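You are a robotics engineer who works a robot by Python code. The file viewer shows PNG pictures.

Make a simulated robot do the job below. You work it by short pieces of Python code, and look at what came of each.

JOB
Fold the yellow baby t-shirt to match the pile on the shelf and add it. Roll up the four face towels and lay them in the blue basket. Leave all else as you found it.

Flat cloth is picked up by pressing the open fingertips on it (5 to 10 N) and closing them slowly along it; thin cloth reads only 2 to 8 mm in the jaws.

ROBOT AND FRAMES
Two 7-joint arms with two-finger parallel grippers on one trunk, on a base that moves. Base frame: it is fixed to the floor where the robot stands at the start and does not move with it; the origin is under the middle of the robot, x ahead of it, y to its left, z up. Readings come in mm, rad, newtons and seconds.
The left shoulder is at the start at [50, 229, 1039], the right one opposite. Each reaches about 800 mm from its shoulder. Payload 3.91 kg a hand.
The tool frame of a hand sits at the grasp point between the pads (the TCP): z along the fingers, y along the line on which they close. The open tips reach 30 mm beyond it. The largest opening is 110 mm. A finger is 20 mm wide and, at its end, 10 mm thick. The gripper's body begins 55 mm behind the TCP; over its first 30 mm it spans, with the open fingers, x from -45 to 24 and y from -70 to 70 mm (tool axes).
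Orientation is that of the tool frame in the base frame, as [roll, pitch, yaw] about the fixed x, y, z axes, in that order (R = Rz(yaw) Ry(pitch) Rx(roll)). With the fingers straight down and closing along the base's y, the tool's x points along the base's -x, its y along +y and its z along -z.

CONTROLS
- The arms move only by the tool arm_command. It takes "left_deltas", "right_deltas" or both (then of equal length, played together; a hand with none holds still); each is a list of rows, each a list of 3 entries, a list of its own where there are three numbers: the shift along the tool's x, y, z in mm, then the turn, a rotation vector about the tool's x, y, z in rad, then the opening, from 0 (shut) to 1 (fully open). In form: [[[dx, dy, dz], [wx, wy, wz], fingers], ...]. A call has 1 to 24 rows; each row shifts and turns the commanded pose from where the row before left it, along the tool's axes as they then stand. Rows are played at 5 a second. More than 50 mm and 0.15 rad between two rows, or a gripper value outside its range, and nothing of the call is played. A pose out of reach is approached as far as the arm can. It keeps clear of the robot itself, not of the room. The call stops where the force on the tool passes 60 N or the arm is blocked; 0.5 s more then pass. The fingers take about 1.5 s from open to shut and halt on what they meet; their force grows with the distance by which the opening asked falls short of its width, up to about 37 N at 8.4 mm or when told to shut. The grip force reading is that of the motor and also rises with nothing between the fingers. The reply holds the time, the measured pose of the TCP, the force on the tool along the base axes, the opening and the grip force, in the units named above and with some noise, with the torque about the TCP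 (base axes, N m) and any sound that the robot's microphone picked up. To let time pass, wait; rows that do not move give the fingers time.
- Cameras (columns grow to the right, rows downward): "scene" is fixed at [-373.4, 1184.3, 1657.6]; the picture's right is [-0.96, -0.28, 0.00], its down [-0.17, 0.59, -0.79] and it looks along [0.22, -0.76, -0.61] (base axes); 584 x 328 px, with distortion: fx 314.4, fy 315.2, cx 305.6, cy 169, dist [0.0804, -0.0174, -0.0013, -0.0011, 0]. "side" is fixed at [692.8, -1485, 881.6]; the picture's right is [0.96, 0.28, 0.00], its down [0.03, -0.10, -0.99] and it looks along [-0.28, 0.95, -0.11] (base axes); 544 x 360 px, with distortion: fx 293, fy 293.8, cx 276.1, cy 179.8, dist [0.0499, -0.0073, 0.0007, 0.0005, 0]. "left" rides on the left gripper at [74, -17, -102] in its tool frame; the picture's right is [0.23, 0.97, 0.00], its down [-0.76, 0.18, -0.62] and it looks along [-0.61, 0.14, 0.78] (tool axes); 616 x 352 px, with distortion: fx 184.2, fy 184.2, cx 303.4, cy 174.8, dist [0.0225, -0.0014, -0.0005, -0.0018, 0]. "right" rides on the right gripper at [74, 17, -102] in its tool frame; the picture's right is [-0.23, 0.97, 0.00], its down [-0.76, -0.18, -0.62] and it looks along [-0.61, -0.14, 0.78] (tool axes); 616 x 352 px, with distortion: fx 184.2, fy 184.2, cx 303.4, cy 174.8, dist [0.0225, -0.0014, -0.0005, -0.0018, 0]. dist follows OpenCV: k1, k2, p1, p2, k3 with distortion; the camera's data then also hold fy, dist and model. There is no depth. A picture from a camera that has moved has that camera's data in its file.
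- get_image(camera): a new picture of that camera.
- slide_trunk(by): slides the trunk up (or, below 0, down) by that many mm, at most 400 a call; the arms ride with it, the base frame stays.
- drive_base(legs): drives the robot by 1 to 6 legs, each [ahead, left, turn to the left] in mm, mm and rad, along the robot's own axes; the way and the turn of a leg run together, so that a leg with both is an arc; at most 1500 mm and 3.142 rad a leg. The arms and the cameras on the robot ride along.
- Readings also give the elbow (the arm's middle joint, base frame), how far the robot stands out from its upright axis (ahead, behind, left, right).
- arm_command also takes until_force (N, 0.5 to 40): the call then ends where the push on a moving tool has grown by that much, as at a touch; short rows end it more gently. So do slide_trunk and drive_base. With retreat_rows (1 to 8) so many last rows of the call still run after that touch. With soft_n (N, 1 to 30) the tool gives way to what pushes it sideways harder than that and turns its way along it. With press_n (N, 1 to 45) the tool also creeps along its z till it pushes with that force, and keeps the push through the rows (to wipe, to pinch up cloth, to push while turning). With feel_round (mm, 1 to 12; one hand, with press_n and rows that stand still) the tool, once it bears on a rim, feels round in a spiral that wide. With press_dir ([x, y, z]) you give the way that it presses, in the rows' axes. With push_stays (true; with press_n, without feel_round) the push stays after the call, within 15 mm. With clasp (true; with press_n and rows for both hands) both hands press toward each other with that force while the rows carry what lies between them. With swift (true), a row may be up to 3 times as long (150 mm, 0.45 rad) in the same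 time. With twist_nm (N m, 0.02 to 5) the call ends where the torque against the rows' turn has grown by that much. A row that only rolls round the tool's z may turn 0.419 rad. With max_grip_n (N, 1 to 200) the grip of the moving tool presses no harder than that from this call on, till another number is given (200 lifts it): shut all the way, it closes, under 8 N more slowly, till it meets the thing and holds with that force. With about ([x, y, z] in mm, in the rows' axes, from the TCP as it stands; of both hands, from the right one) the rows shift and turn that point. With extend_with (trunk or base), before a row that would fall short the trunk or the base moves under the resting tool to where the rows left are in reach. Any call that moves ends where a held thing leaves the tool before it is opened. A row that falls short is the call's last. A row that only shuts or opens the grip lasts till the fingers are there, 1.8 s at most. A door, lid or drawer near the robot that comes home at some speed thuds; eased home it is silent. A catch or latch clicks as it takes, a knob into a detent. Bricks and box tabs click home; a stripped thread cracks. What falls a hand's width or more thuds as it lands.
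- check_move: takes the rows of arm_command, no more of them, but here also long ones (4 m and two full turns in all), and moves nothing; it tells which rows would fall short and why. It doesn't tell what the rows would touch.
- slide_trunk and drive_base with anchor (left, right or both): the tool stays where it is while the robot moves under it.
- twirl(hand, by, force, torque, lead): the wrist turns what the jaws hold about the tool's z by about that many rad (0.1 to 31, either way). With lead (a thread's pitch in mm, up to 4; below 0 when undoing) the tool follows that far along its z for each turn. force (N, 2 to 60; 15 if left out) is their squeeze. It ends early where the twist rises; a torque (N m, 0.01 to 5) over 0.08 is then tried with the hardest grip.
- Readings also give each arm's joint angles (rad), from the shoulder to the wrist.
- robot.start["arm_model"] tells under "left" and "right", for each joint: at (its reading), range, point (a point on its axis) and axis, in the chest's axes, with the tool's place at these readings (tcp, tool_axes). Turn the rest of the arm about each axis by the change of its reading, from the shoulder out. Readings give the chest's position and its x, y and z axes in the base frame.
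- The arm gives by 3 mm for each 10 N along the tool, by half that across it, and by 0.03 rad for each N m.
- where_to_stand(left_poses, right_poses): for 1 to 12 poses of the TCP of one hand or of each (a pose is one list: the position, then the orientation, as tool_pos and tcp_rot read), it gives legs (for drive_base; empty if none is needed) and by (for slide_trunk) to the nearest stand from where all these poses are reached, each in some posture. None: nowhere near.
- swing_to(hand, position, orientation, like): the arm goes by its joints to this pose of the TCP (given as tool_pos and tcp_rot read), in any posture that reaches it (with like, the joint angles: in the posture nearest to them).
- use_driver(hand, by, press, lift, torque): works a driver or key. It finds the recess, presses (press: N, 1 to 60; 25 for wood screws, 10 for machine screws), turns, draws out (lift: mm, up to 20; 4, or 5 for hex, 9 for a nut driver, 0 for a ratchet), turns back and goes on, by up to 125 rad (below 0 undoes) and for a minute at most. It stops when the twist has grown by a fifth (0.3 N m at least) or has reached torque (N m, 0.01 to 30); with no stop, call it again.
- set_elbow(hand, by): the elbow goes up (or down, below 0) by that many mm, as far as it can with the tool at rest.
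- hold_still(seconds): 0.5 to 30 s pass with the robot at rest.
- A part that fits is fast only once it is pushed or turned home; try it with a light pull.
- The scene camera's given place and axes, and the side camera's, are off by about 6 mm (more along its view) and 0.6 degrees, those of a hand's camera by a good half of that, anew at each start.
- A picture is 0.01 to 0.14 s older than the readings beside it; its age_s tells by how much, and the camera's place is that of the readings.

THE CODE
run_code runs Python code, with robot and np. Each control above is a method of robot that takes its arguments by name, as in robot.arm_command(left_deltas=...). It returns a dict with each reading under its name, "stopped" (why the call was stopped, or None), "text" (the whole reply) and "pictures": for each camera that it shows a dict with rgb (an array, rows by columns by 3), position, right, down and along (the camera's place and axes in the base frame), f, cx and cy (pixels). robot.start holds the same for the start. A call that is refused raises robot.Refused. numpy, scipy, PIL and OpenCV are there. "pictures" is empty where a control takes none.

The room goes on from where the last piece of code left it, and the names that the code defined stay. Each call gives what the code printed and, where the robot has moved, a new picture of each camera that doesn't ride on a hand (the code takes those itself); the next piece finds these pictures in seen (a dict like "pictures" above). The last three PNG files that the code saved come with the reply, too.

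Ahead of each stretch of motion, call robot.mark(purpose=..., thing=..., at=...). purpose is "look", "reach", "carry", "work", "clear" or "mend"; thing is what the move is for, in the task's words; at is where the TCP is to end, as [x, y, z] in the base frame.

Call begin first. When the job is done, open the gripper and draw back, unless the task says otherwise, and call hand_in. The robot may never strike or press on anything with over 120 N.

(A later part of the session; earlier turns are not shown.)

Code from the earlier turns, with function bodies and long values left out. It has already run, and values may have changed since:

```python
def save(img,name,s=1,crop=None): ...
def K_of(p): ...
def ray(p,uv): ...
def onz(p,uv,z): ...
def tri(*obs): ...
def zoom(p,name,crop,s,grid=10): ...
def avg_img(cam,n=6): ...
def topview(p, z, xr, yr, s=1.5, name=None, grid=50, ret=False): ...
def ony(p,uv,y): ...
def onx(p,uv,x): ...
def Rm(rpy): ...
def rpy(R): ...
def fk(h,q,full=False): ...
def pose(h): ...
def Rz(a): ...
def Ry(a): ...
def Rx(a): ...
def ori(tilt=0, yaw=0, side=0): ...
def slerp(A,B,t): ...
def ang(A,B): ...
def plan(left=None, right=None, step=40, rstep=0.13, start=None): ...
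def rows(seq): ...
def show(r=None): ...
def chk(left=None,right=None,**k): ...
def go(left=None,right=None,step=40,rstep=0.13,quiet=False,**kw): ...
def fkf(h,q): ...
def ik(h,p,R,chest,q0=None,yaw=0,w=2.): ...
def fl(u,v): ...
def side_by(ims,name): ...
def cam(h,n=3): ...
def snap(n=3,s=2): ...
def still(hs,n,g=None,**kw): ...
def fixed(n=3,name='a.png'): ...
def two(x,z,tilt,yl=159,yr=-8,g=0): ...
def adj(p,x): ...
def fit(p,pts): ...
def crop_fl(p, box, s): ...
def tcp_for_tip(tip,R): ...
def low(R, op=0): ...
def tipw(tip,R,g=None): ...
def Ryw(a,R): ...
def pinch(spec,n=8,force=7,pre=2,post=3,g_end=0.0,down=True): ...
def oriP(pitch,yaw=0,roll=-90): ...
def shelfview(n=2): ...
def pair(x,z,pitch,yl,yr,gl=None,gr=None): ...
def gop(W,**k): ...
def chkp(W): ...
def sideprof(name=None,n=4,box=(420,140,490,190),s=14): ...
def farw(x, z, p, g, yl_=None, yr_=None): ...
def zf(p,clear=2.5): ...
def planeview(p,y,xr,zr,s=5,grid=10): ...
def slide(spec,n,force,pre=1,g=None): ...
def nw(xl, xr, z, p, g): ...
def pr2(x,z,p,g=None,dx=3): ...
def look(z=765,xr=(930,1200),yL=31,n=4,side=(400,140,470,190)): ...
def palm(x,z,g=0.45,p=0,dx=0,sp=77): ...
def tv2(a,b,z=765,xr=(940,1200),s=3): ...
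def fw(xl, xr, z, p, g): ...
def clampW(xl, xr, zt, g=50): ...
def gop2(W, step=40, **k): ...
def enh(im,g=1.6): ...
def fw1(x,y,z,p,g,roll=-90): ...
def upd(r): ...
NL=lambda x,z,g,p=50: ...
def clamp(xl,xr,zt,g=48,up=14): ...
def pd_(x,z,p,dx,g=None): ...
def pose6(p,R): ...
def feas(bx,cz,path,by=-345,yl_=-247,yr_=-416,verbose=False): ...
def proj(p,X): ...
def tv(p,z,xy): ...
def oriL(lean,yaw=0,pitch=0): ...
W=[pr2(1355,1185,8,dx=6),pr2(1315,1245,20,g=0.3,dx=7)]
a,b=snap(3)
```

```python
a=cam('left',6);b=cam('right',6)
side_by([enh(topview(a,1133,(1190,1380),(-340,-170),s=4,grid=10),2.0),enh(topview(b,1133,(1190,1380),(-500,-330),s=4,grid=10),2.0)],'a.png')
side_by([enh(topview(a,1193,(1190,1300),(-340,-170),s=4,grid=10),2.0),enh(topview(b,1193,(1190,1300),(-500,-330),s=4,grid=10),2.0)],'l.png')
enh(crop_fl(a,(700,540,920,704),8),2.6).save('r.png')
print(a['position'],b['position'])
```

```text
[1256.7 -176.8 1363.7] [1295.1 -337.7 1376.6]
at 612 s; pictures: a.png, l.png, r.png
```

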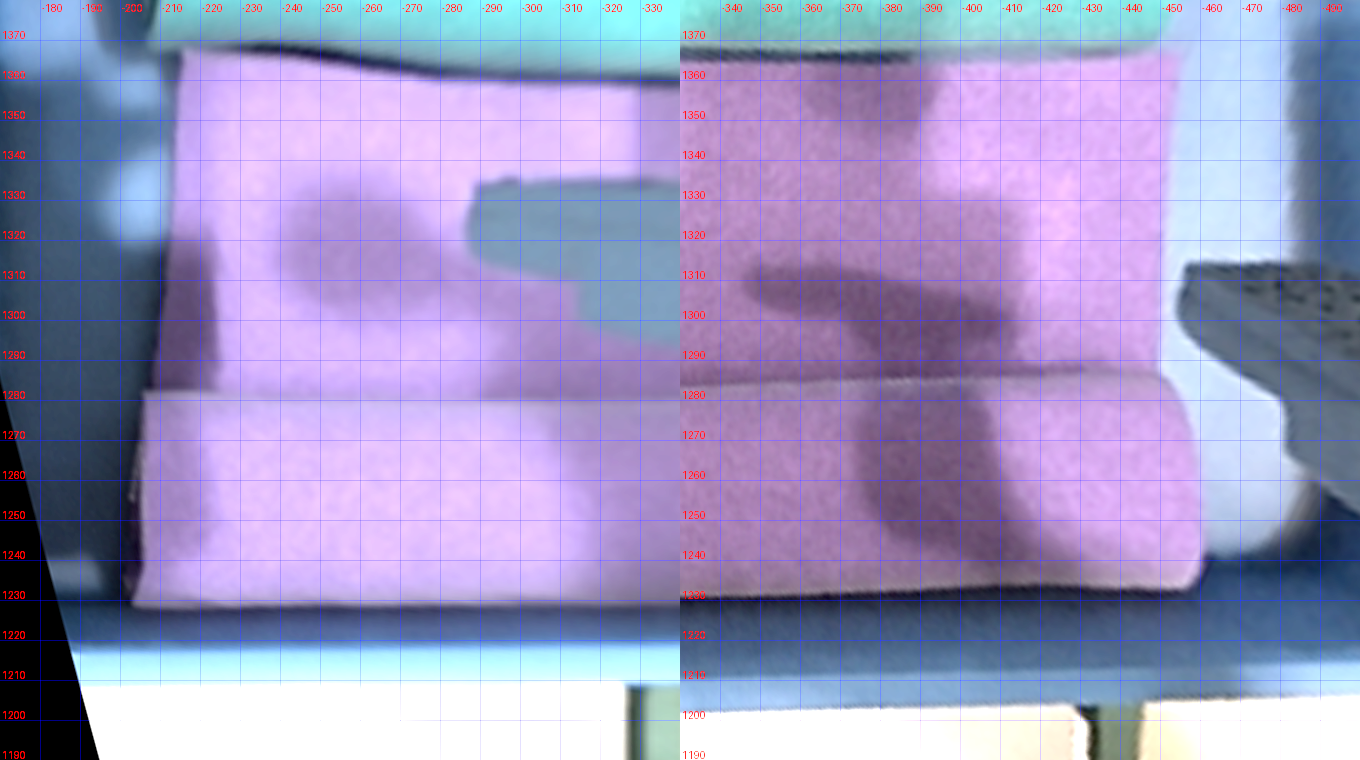

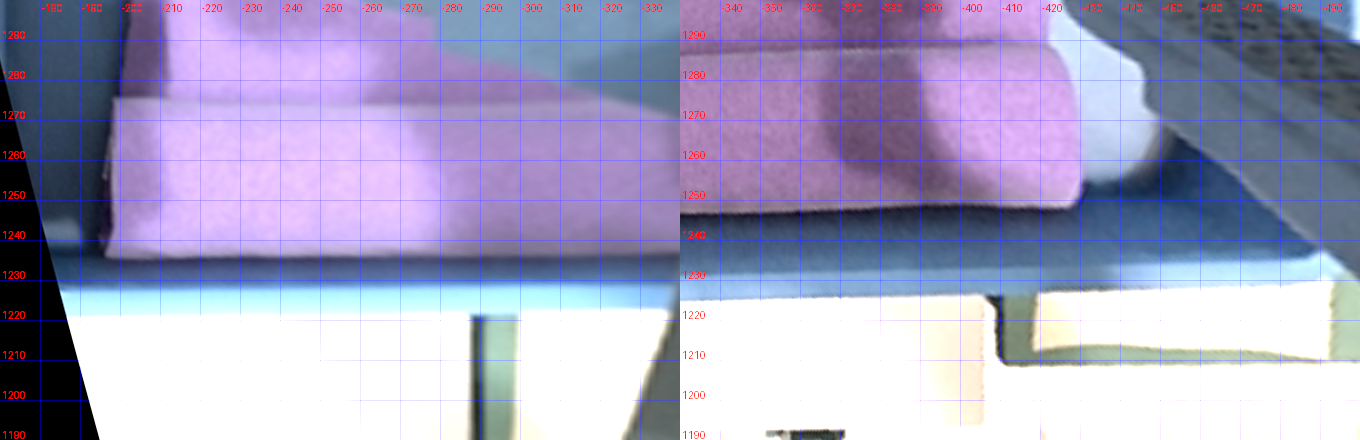

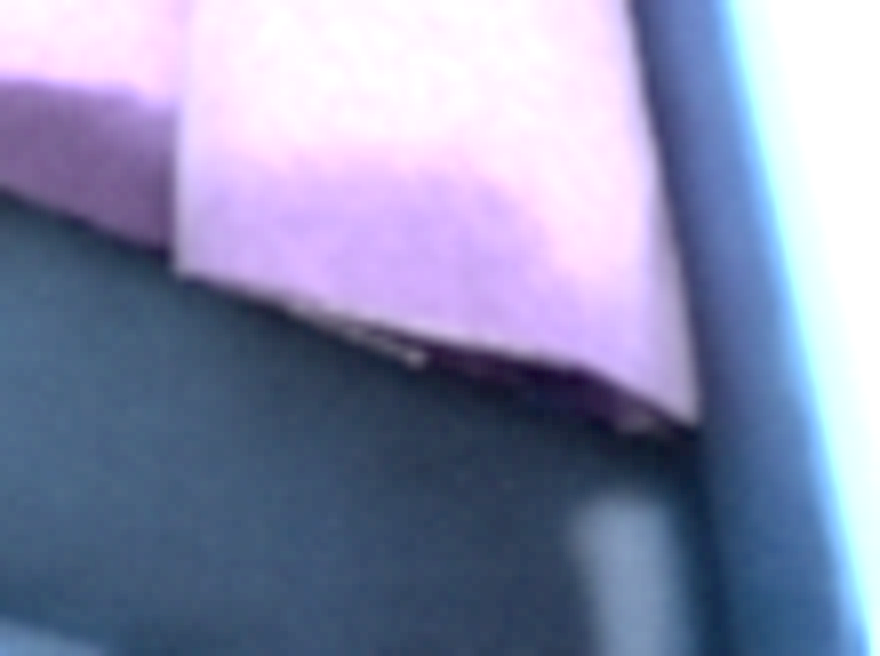

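```python
yl,yr=-247,-414
W=[nw(1246,1252,1205,-4,46),nw(1242,1248,1160,-8,46),nw(1242,1248,1137,-8,46),nw(1255,1261,1144,-5,46),nw(1271,1277,1151,-1,46),nw(1290,1296,1156,3,46),nw(1310,1316,1155,7,46),nw(1324,1330,1149,10,46)]
chkp(W)
robot.mark(purpose="mend",thing="purple face towel",at=W[-1][0][0].round().tolist())
gop(W,step=[25,15,8,8,8,8,8,8])
a,b=snap(3)
```

```text
every row is in reach
left rows 24 err [-0.5  0.4 -0.3] ang 0.002
right rows 24 err [-0.2  0.4  0.1] ang 0.006
l [1340.9 -246.6 1182.2] z [0.17, -0.0, -0.98] F [0.1, 0.4, 1.3] open 45.8 gf 0.0 elb [1075.9, -55.9, 1347.2] q [1.96, 0.18, -1.86, 0.97, 1.89, -1.49, -0.82]
r [1347.2 -413.6 1182.6] z [0.17, -0.0, -0.98] F [-0.6, 0.1, -0.2] open 46.4 gf 0.0 elb [1072.0, -590.0, 1354.1] q [1.99, 0.19, -1.94, 0.95, -1.19, 1.46, -0.87]
t 617.1 stopped None base [742.1, -318.8, -0.001] chest [737.8, -321.4, 1235.4]
at 617 s; pictures: scene, side, l.png, r.png
```

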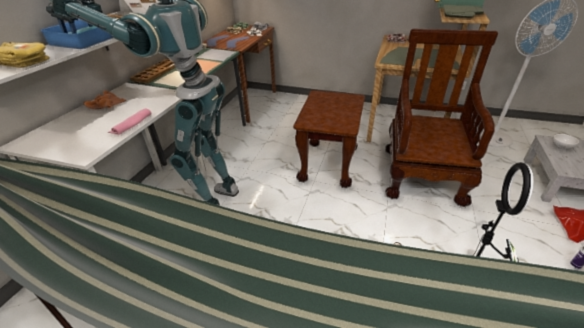

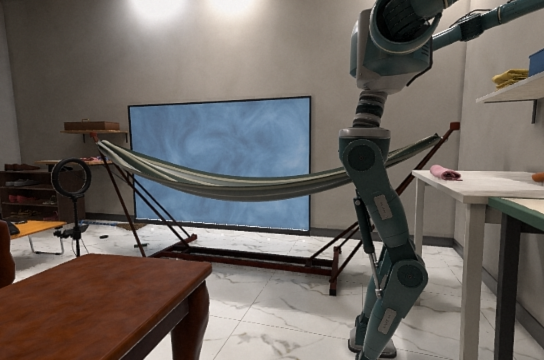

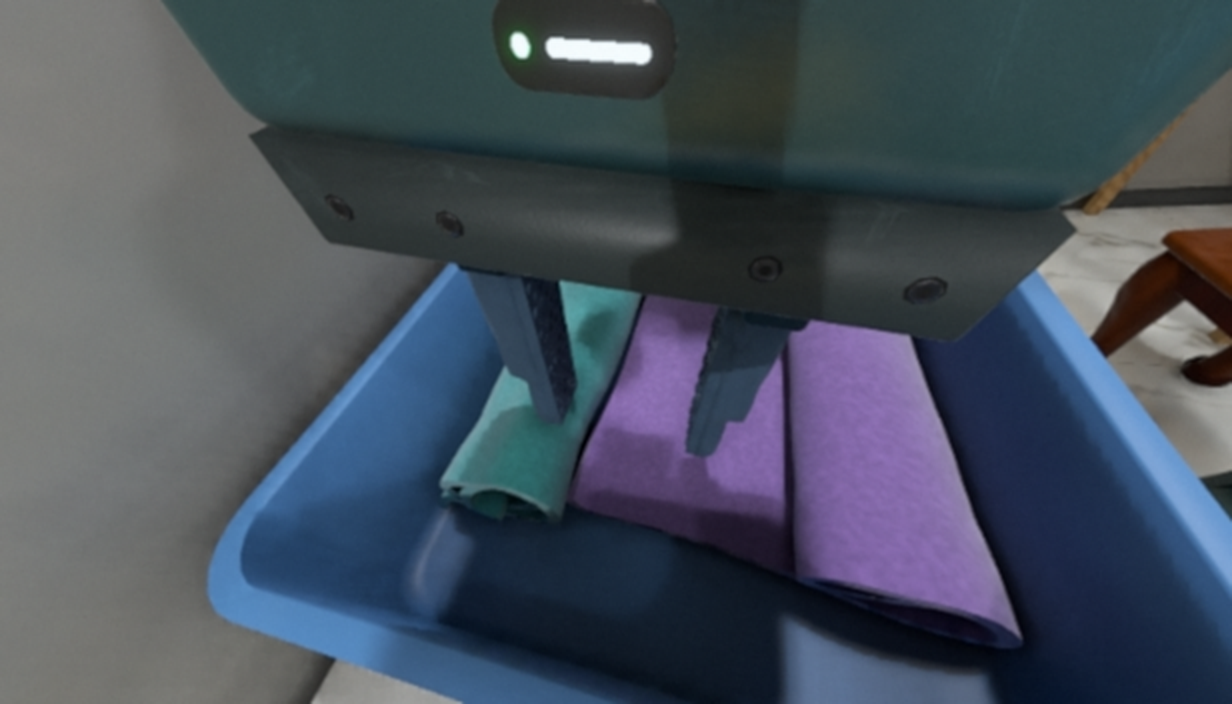

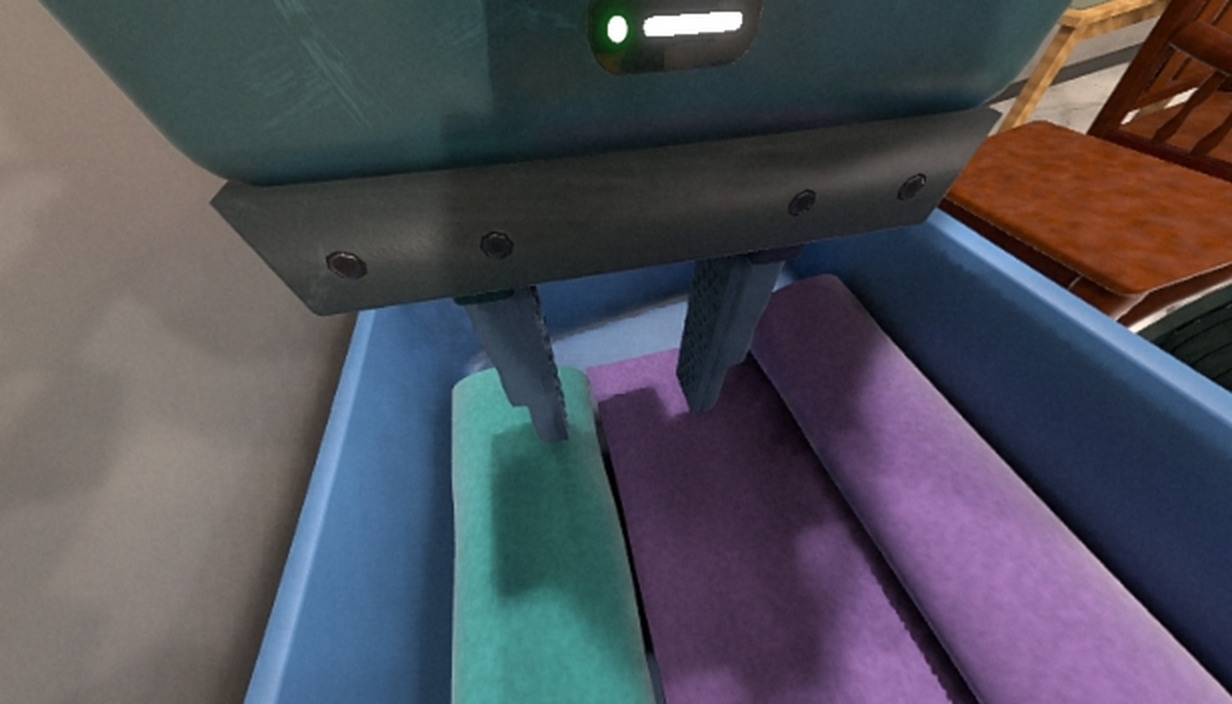

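```python
a=cam('left',8);b=cam('right',8)
enh(crop_fl(a,(740,520,1060,704),7),2.8).save('r.png')
side_by([enh(topview(a,1120,(1200,1400),(-340,-170),s=4,grid=10),2.0),enh(topview(b,1120,(1200,1400),(-500,-330),s=4,grid=10),2.0)],'a.png')
enh(planeview(a,-205,(1210,1310),(1100,1170),s=10),2.8).save('l.png')
print(a['position'],b['position'])
```

```text
[1308.2 -175.7 1279. ] [1348.6 -337.  1286.4]
at 617 s; pictures: r.png, a.png, l.png
```

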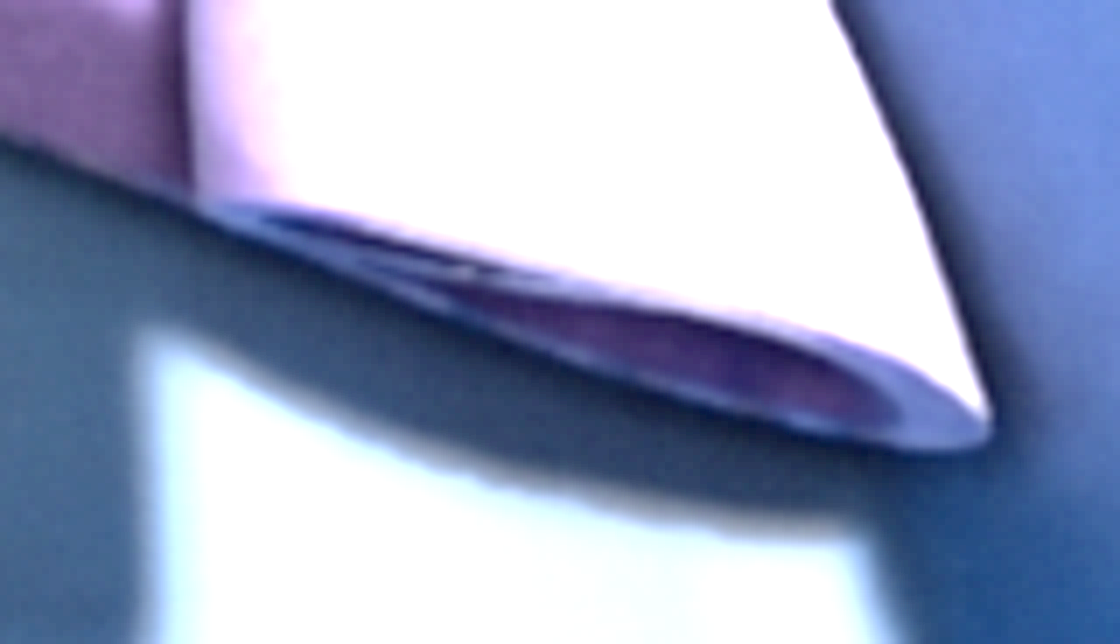

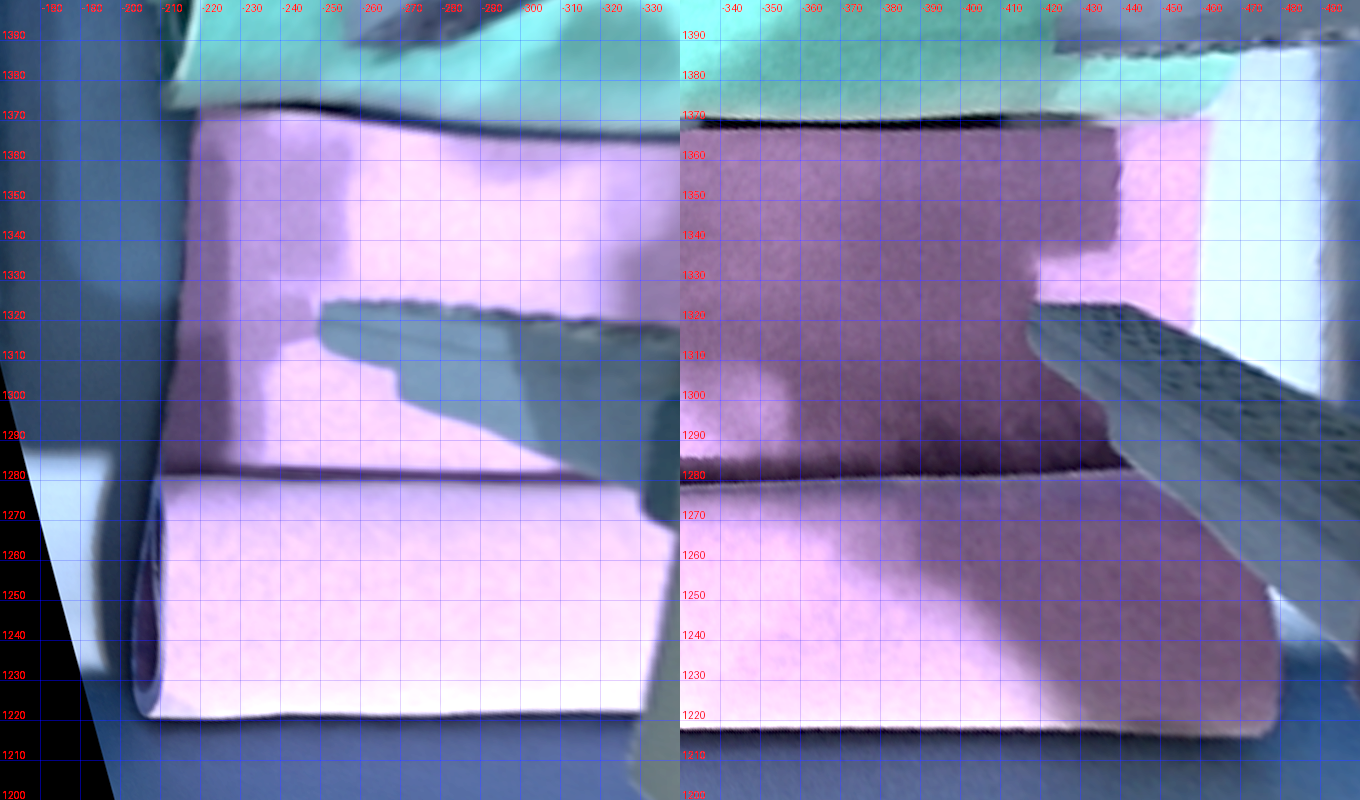

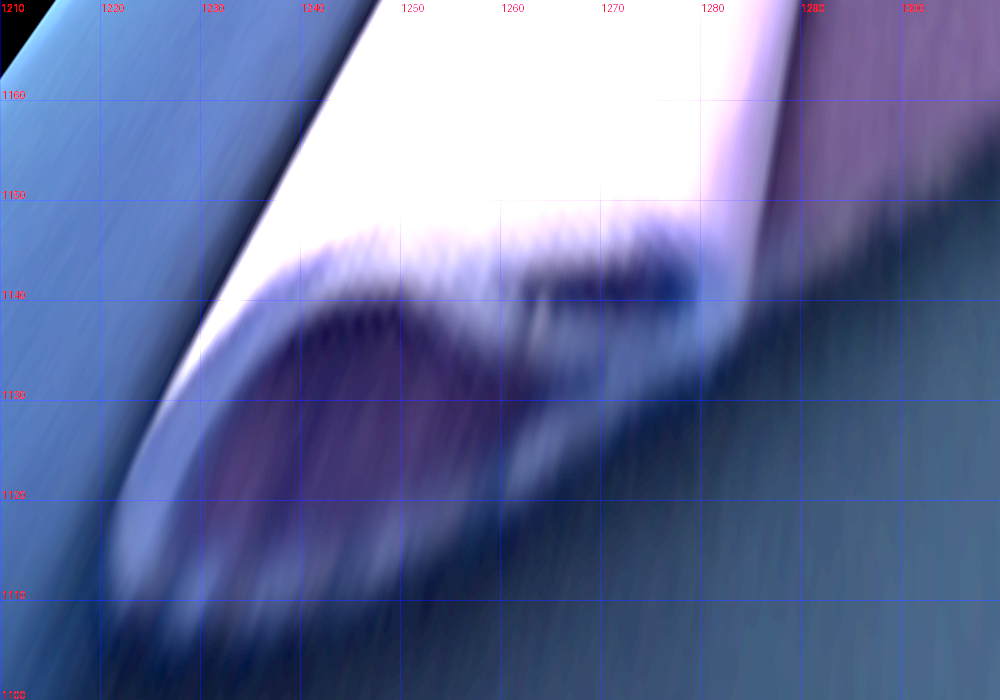

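```python
W=[pr2(1290,1172,2,g=0.0,dx=6),pr2(1244,1165,-8,dx=6),pr2(1243,1134,-8,dx=6),pr2(1278,1137,-3,dx=6)]
chkp(W)
robot.mark(purpose="mend",thing="purple face towel",at=W[-1][0][0].round().tolist())
gop(W,step=[16,16,9,6])
a,b=snap(3)
```

```text
every row is in reach
left rows 17 err [ 0.5 -0.1  0.7] ang 0.004
right rows 17 err [-0.3 -0.6 -0.3] ang 0.004
l [1280.1 -247.1 1167.7] z [-0.05, -0.0, -1.0] F [-0.4, 0.6, 0.7] open 0.0 gf 28.6 elb [1075.1, -38.0, 1345.0] q [1.95, 0.24, -1.83, 1.11, 2.01, -1.62, -0.74]
r [1285.3 -414.6 1166.7] z [-0.05, -0.0, -1.0] F [-0.7, 0.6, 0.4] open 0.0 gf 26.8 elb [1069.3, -612.0, 1354.0] q [1.99, 0.26, -1.92, 1.12, -1.08, 1.59, -0.8]
t 621.0 stopped None base [742.1, -318.8, -0.001] chest [737.9, -321.3, 1236.8]
at 621 s; pictures: scene, side, l.png, r.png
```

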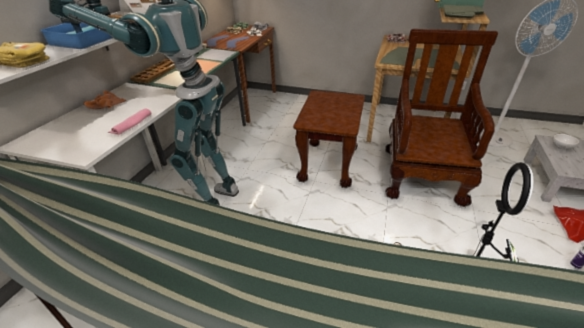

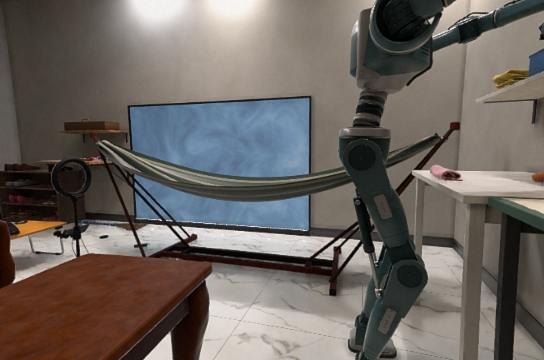

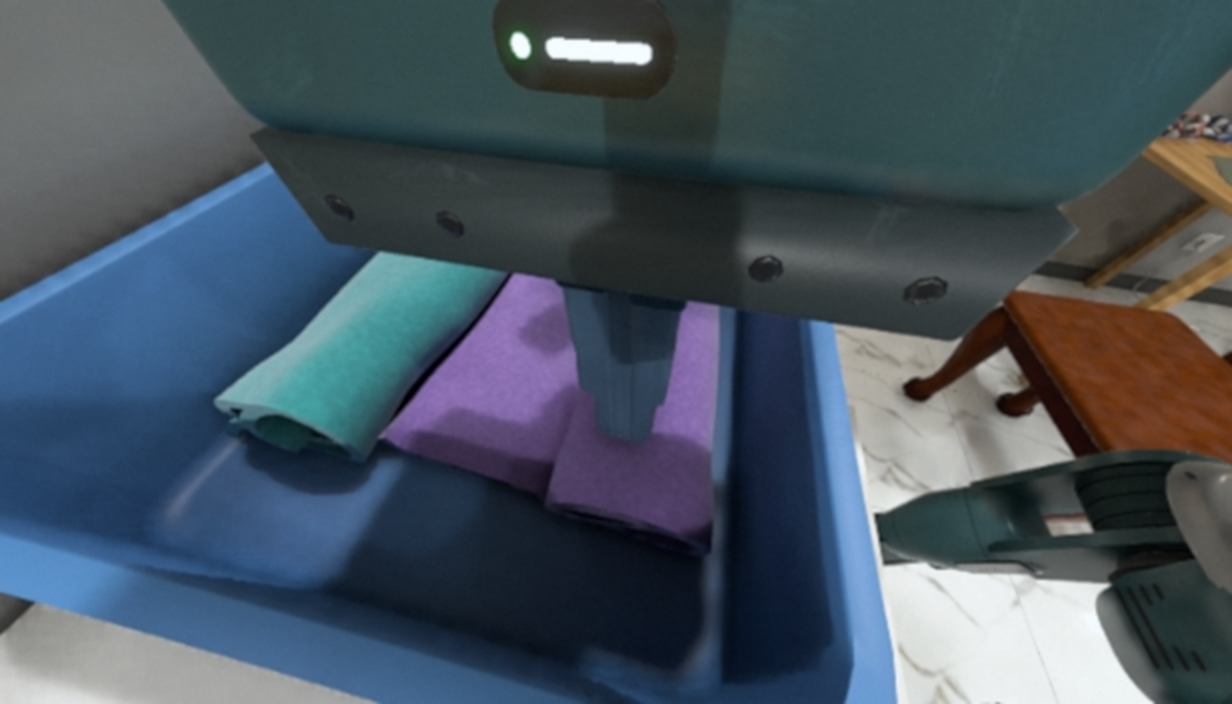

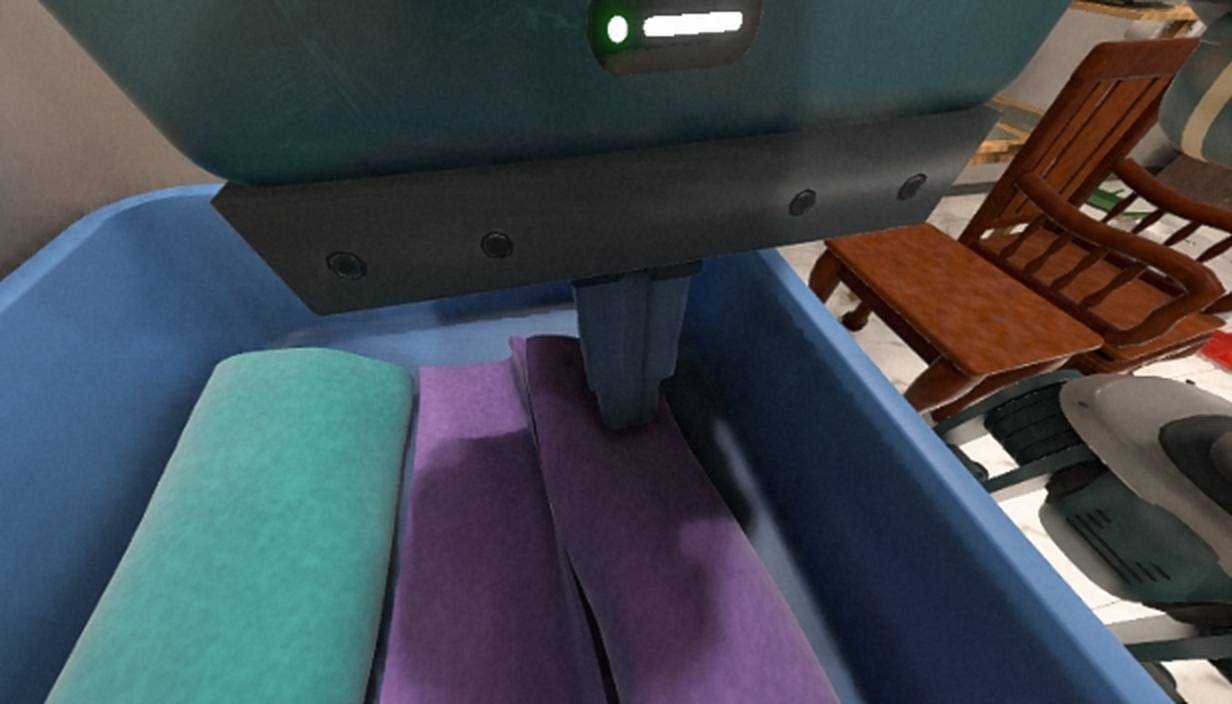

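```python
a=cam('left',6);b=cam('right',6)
side_by([enh(topview(a,1128,(1210,1400),(-340,-170),s=4,grid=10),2.0),enh(topview(b,1128,(1210,1400),(-500,-330),s=4,grid=10),2.0)],'a.png')
side_by([enh(crop_fl(a,(500,440,740,600),6),2.6),enh(crop_fl(b,(440,310,700,620),5),2.6)],'r.png')
```

```text
at 621 s; pictures: a.png, r.png
```

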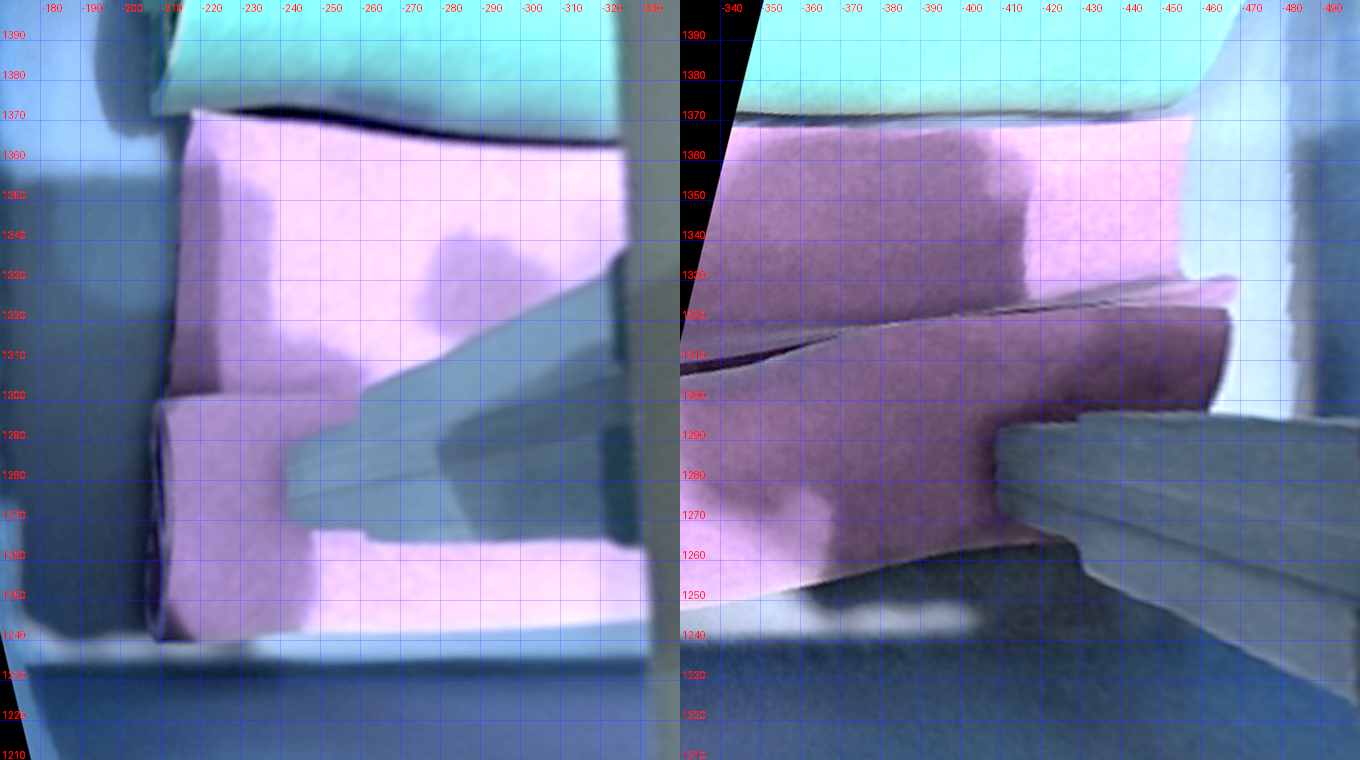

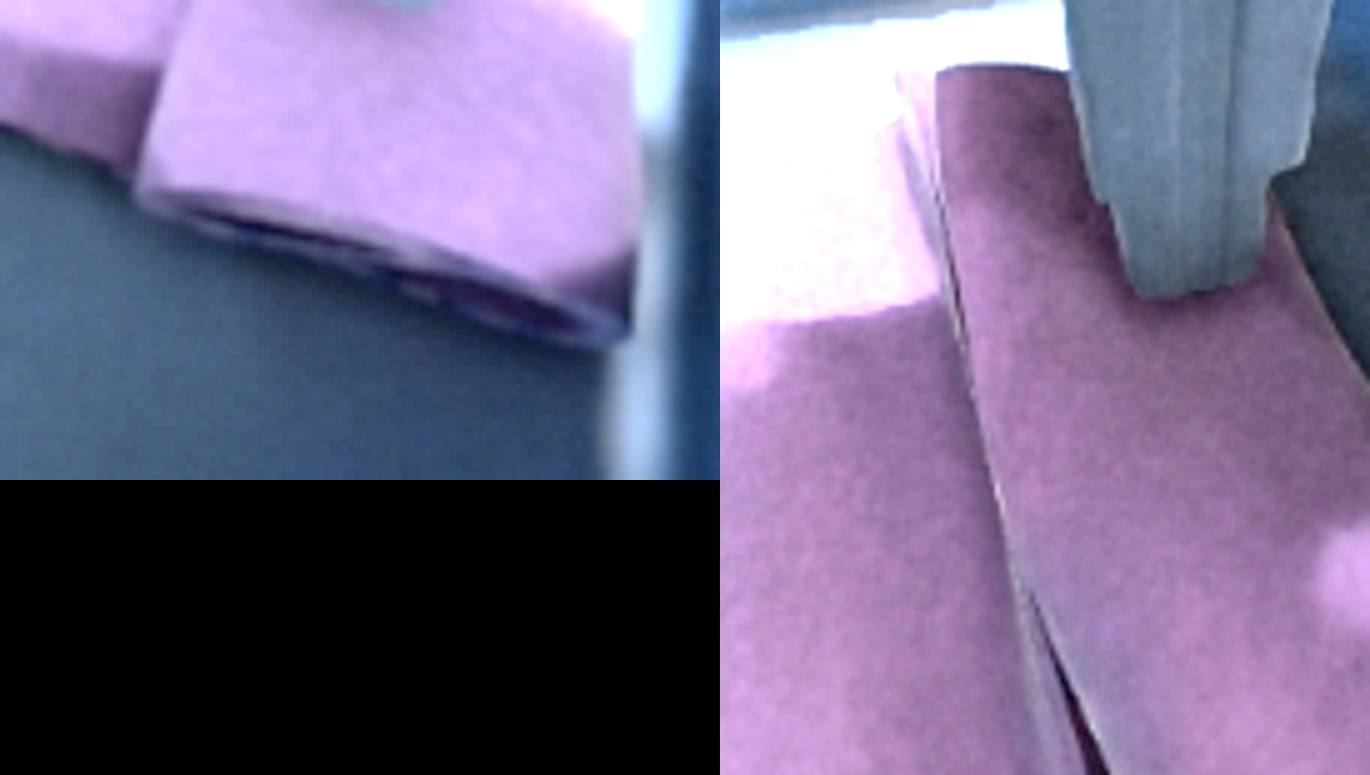

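```python
go(right=[tipw((1252,yr,1136),oriP(-7))],step=6)
b=cam('right',5)
side_by([enh(topview(b,1128,(1210,1400),(-500,-330),s=4,grid=10),2.0),enh(crop_fl(b,(360,300,760,704),3.6),2.4)],'a.png')
```

```text
right rows 5 err [ 0.  -0.4  0.7] ang 0.004
l [1280.3 -247.  1167.6] z [-0.05, -0.0, -1.0] F [-0.2, 0.9, 0.8] open 0.0 gf 29.2 elb [1075.1, -38.0, 1345.0] q [1.95, 0.24, -1.83, 1.11, 2.01, -1.62, -0.74]
r [1255.7 -414.4 1166.5] z [-0.12, -0.0, -0.99] F [-0.1, 0.1, 0.2] open 0.0 gf 27.0 elb [1064.2, -626.0, 1356.0] q [2.0, 0.3, -1.9, 1.22, -1.03, 1.62, -0.74]
t 622.6 stopped None base [742.1, -318.8, -0.001] chest [738.1, -321.3, 1236.8]
at 623 s; pictures: scene, side, a.png
```

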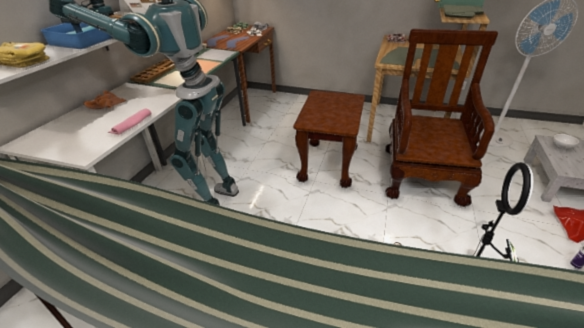

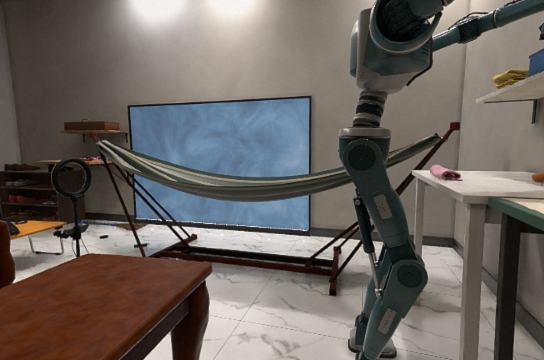

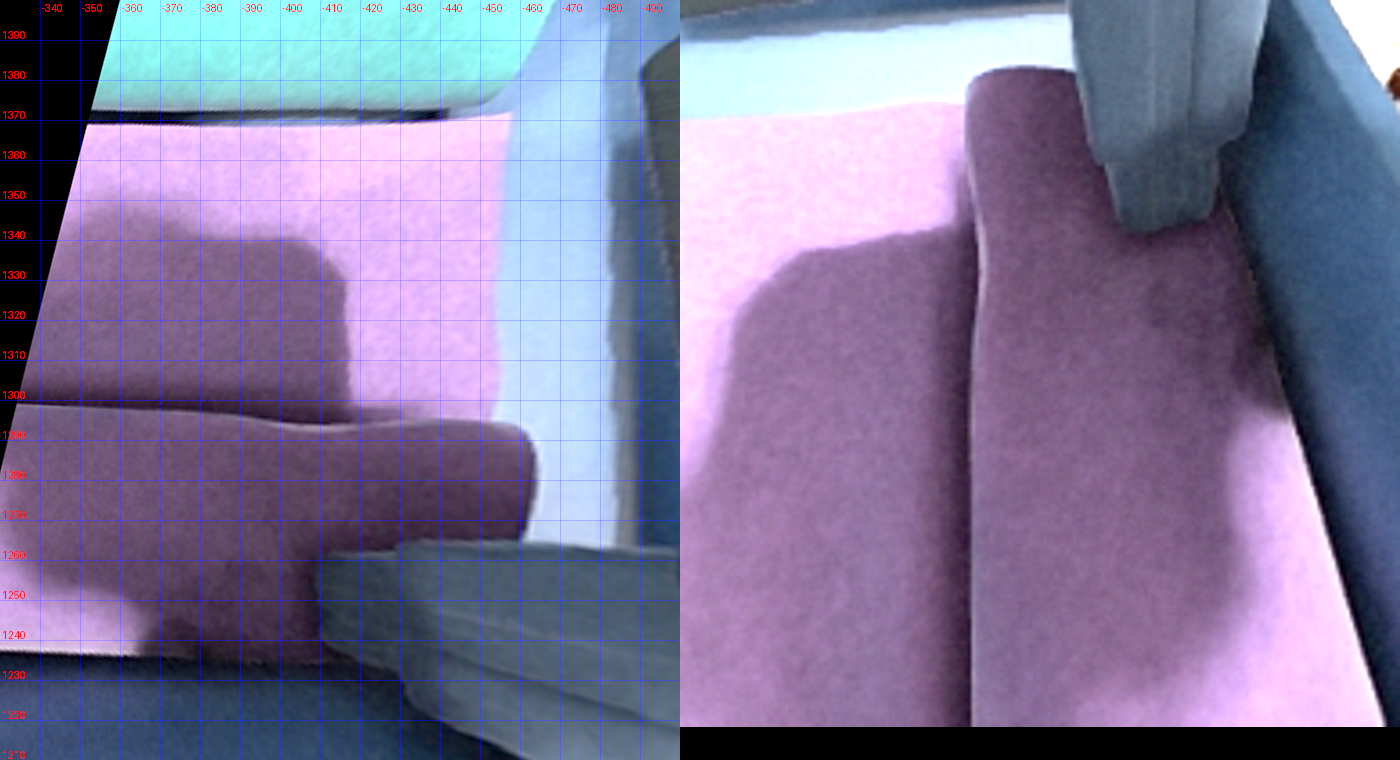

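```python
go(right=[tipw((1254,yr,1140.5),oriP(-7)),tipw((1284,yr,1142),oriP(-3))],step=6)
a=cam('left',4);b=cam('right',5)
side_by([enh(topview(a,1128,(1210,1400),(-340,-170),s=4,grid=10),2.0),enh(topview(b,1128,(1210,1400),(-500,-330),s=4,grid=10),2.0)],'a.png')
enh(crop_fl(b,(360,300,860,704),3.6),2.4).save('r.png')
```

```text
right rows 6 err [ 0.6 -0.2 -0.7] ang 0.007
l [1280.2 -247.2 1167.7] z [-0.05, -0.0, -1.0] F [-0.2, 0.9, 1.3] open 0.0 gf 28.9 elb [1075.1, -38.0, 1345.0] q [1.95, 0.24, -1.83, 1.11, 2.01, -1.62, -0.74]
r [1286.2 -414.2 1171.3] z [-0.06, 0.01, -1.0] F [-0.5, 0.1, 0.1] open 0.0 gf 27.5 elb [1069.0, -612.1, 1353.2] q [1.98, 0.26, -1.9, 1.1, -1.08, 1.6, -0.79]
t 624.1 stopped None base [742.1, -318.8, -0.001] chest [738.0, -321.4, 1236.8]
at 624 s; pictures: scene, side, a.png, r.png
```

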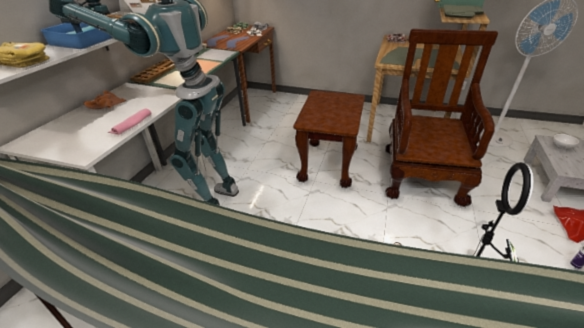

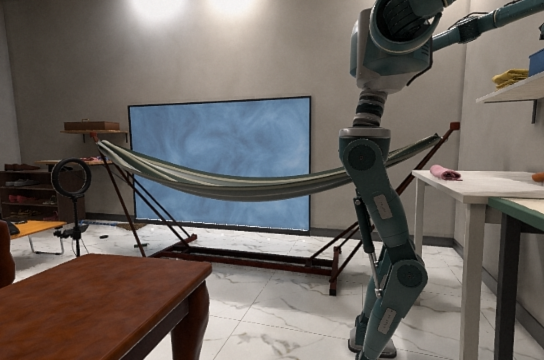

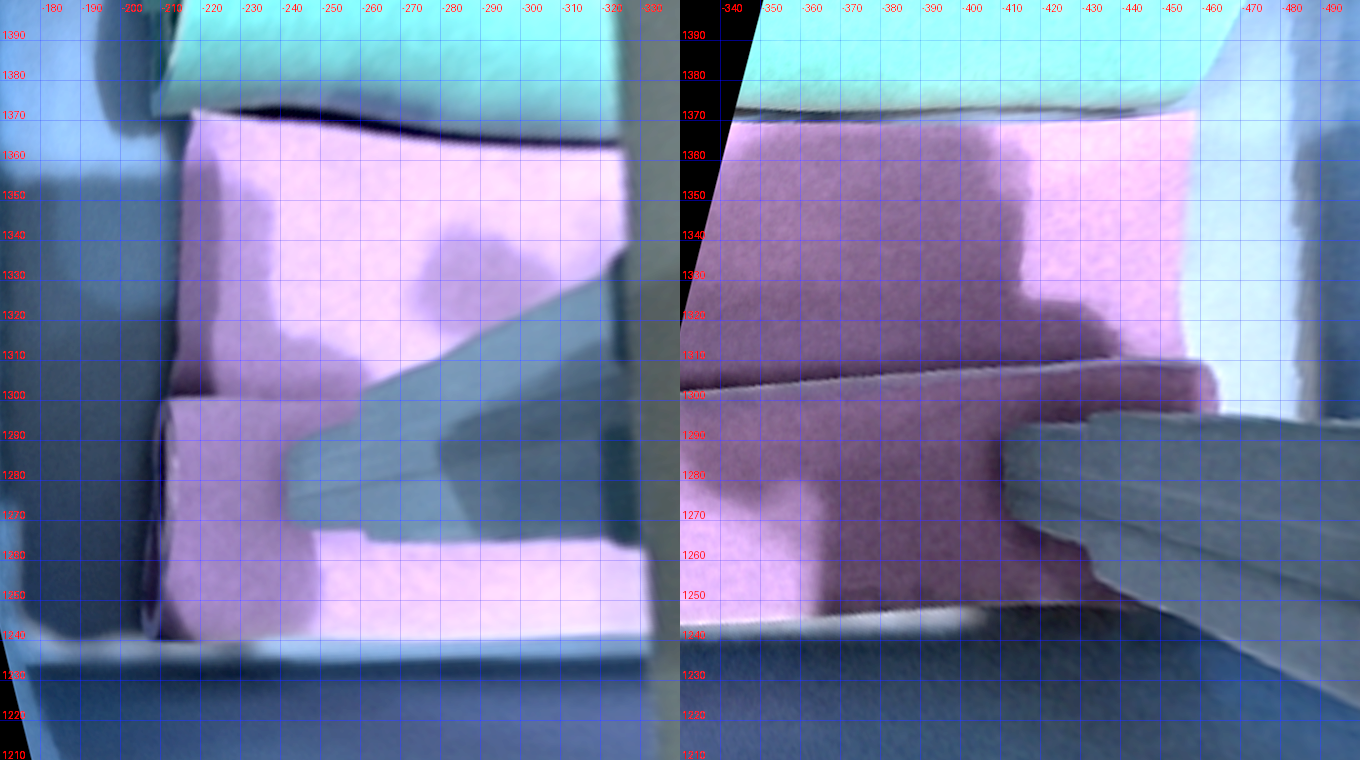

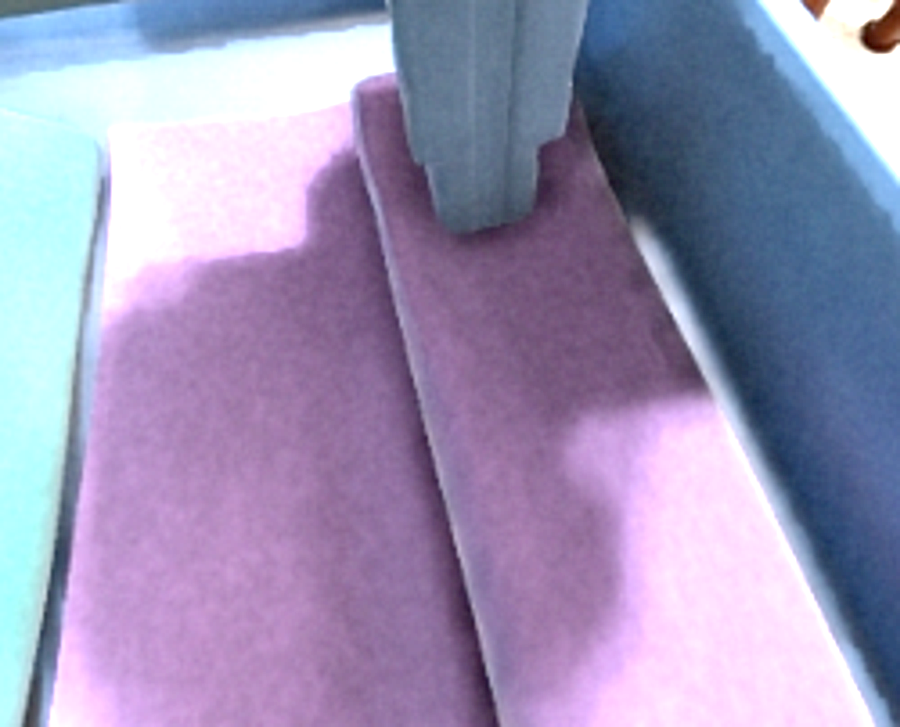

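```python
def fwp(x,z,p,g,dz=5,dx=6): return fw1(x,yl,z,p,g),fw1(x+dx,yr,z+dz,p,g)
W=[fwp(1298,1138.5,-13,0),fwp(1302,1139,-17,30),fwp(1304,1139,-15,58),fwp(1306,1138,0,60,dz=3)]
chkp(W)
robot.mark(purpose="mend",thing="purple face towel",at=W[-1][0][0].round().tolist())
gop(W,step=[6,6,6,8])
a,b=snap(3)
side_by([enh(topview(a,1132,(1210,1400),(-340,-170),s=4,grid=10),2.0),enh(topview(b,1132,(1210,1400),(-500,-330),s=4,grid=10),2.0)],'a.png')
```

```text
every row is in reach
left rows 12 err [ 0.5 -0.7 -0.2] ang 0.004
right rows 12 err [-0.7  0.6  0. ] ang 0.004
l [1276.5 -247.7 1167.8] z [-0.0, -0.0, -1.0] F [0.0, 0.7, 1.1] open 61.2 gf 0.1 elb [1071.0, -28.0, 1348.8] q [1.96, 0.27, -1.83, 1.2, 1.98, -1.57, -0.69]
r [1281.3 -413.4 1171. ] z [-0.0, -0.0, -1.0] F [-0.1, 0.1, 0.1] open 58.3 gf 0.1 elb [1062.0, -619.0, 1365.1] q [2.03, 0.28, -1.95, 1.19, -1.08, 1.53, -0.75]
t 627.1 stopped None base [742.1, -318.9, -0.001] chest [738.2, -321.4, 1237.3]
at 627 s; pictures: scene, side, l.png, r.png, a.png
```

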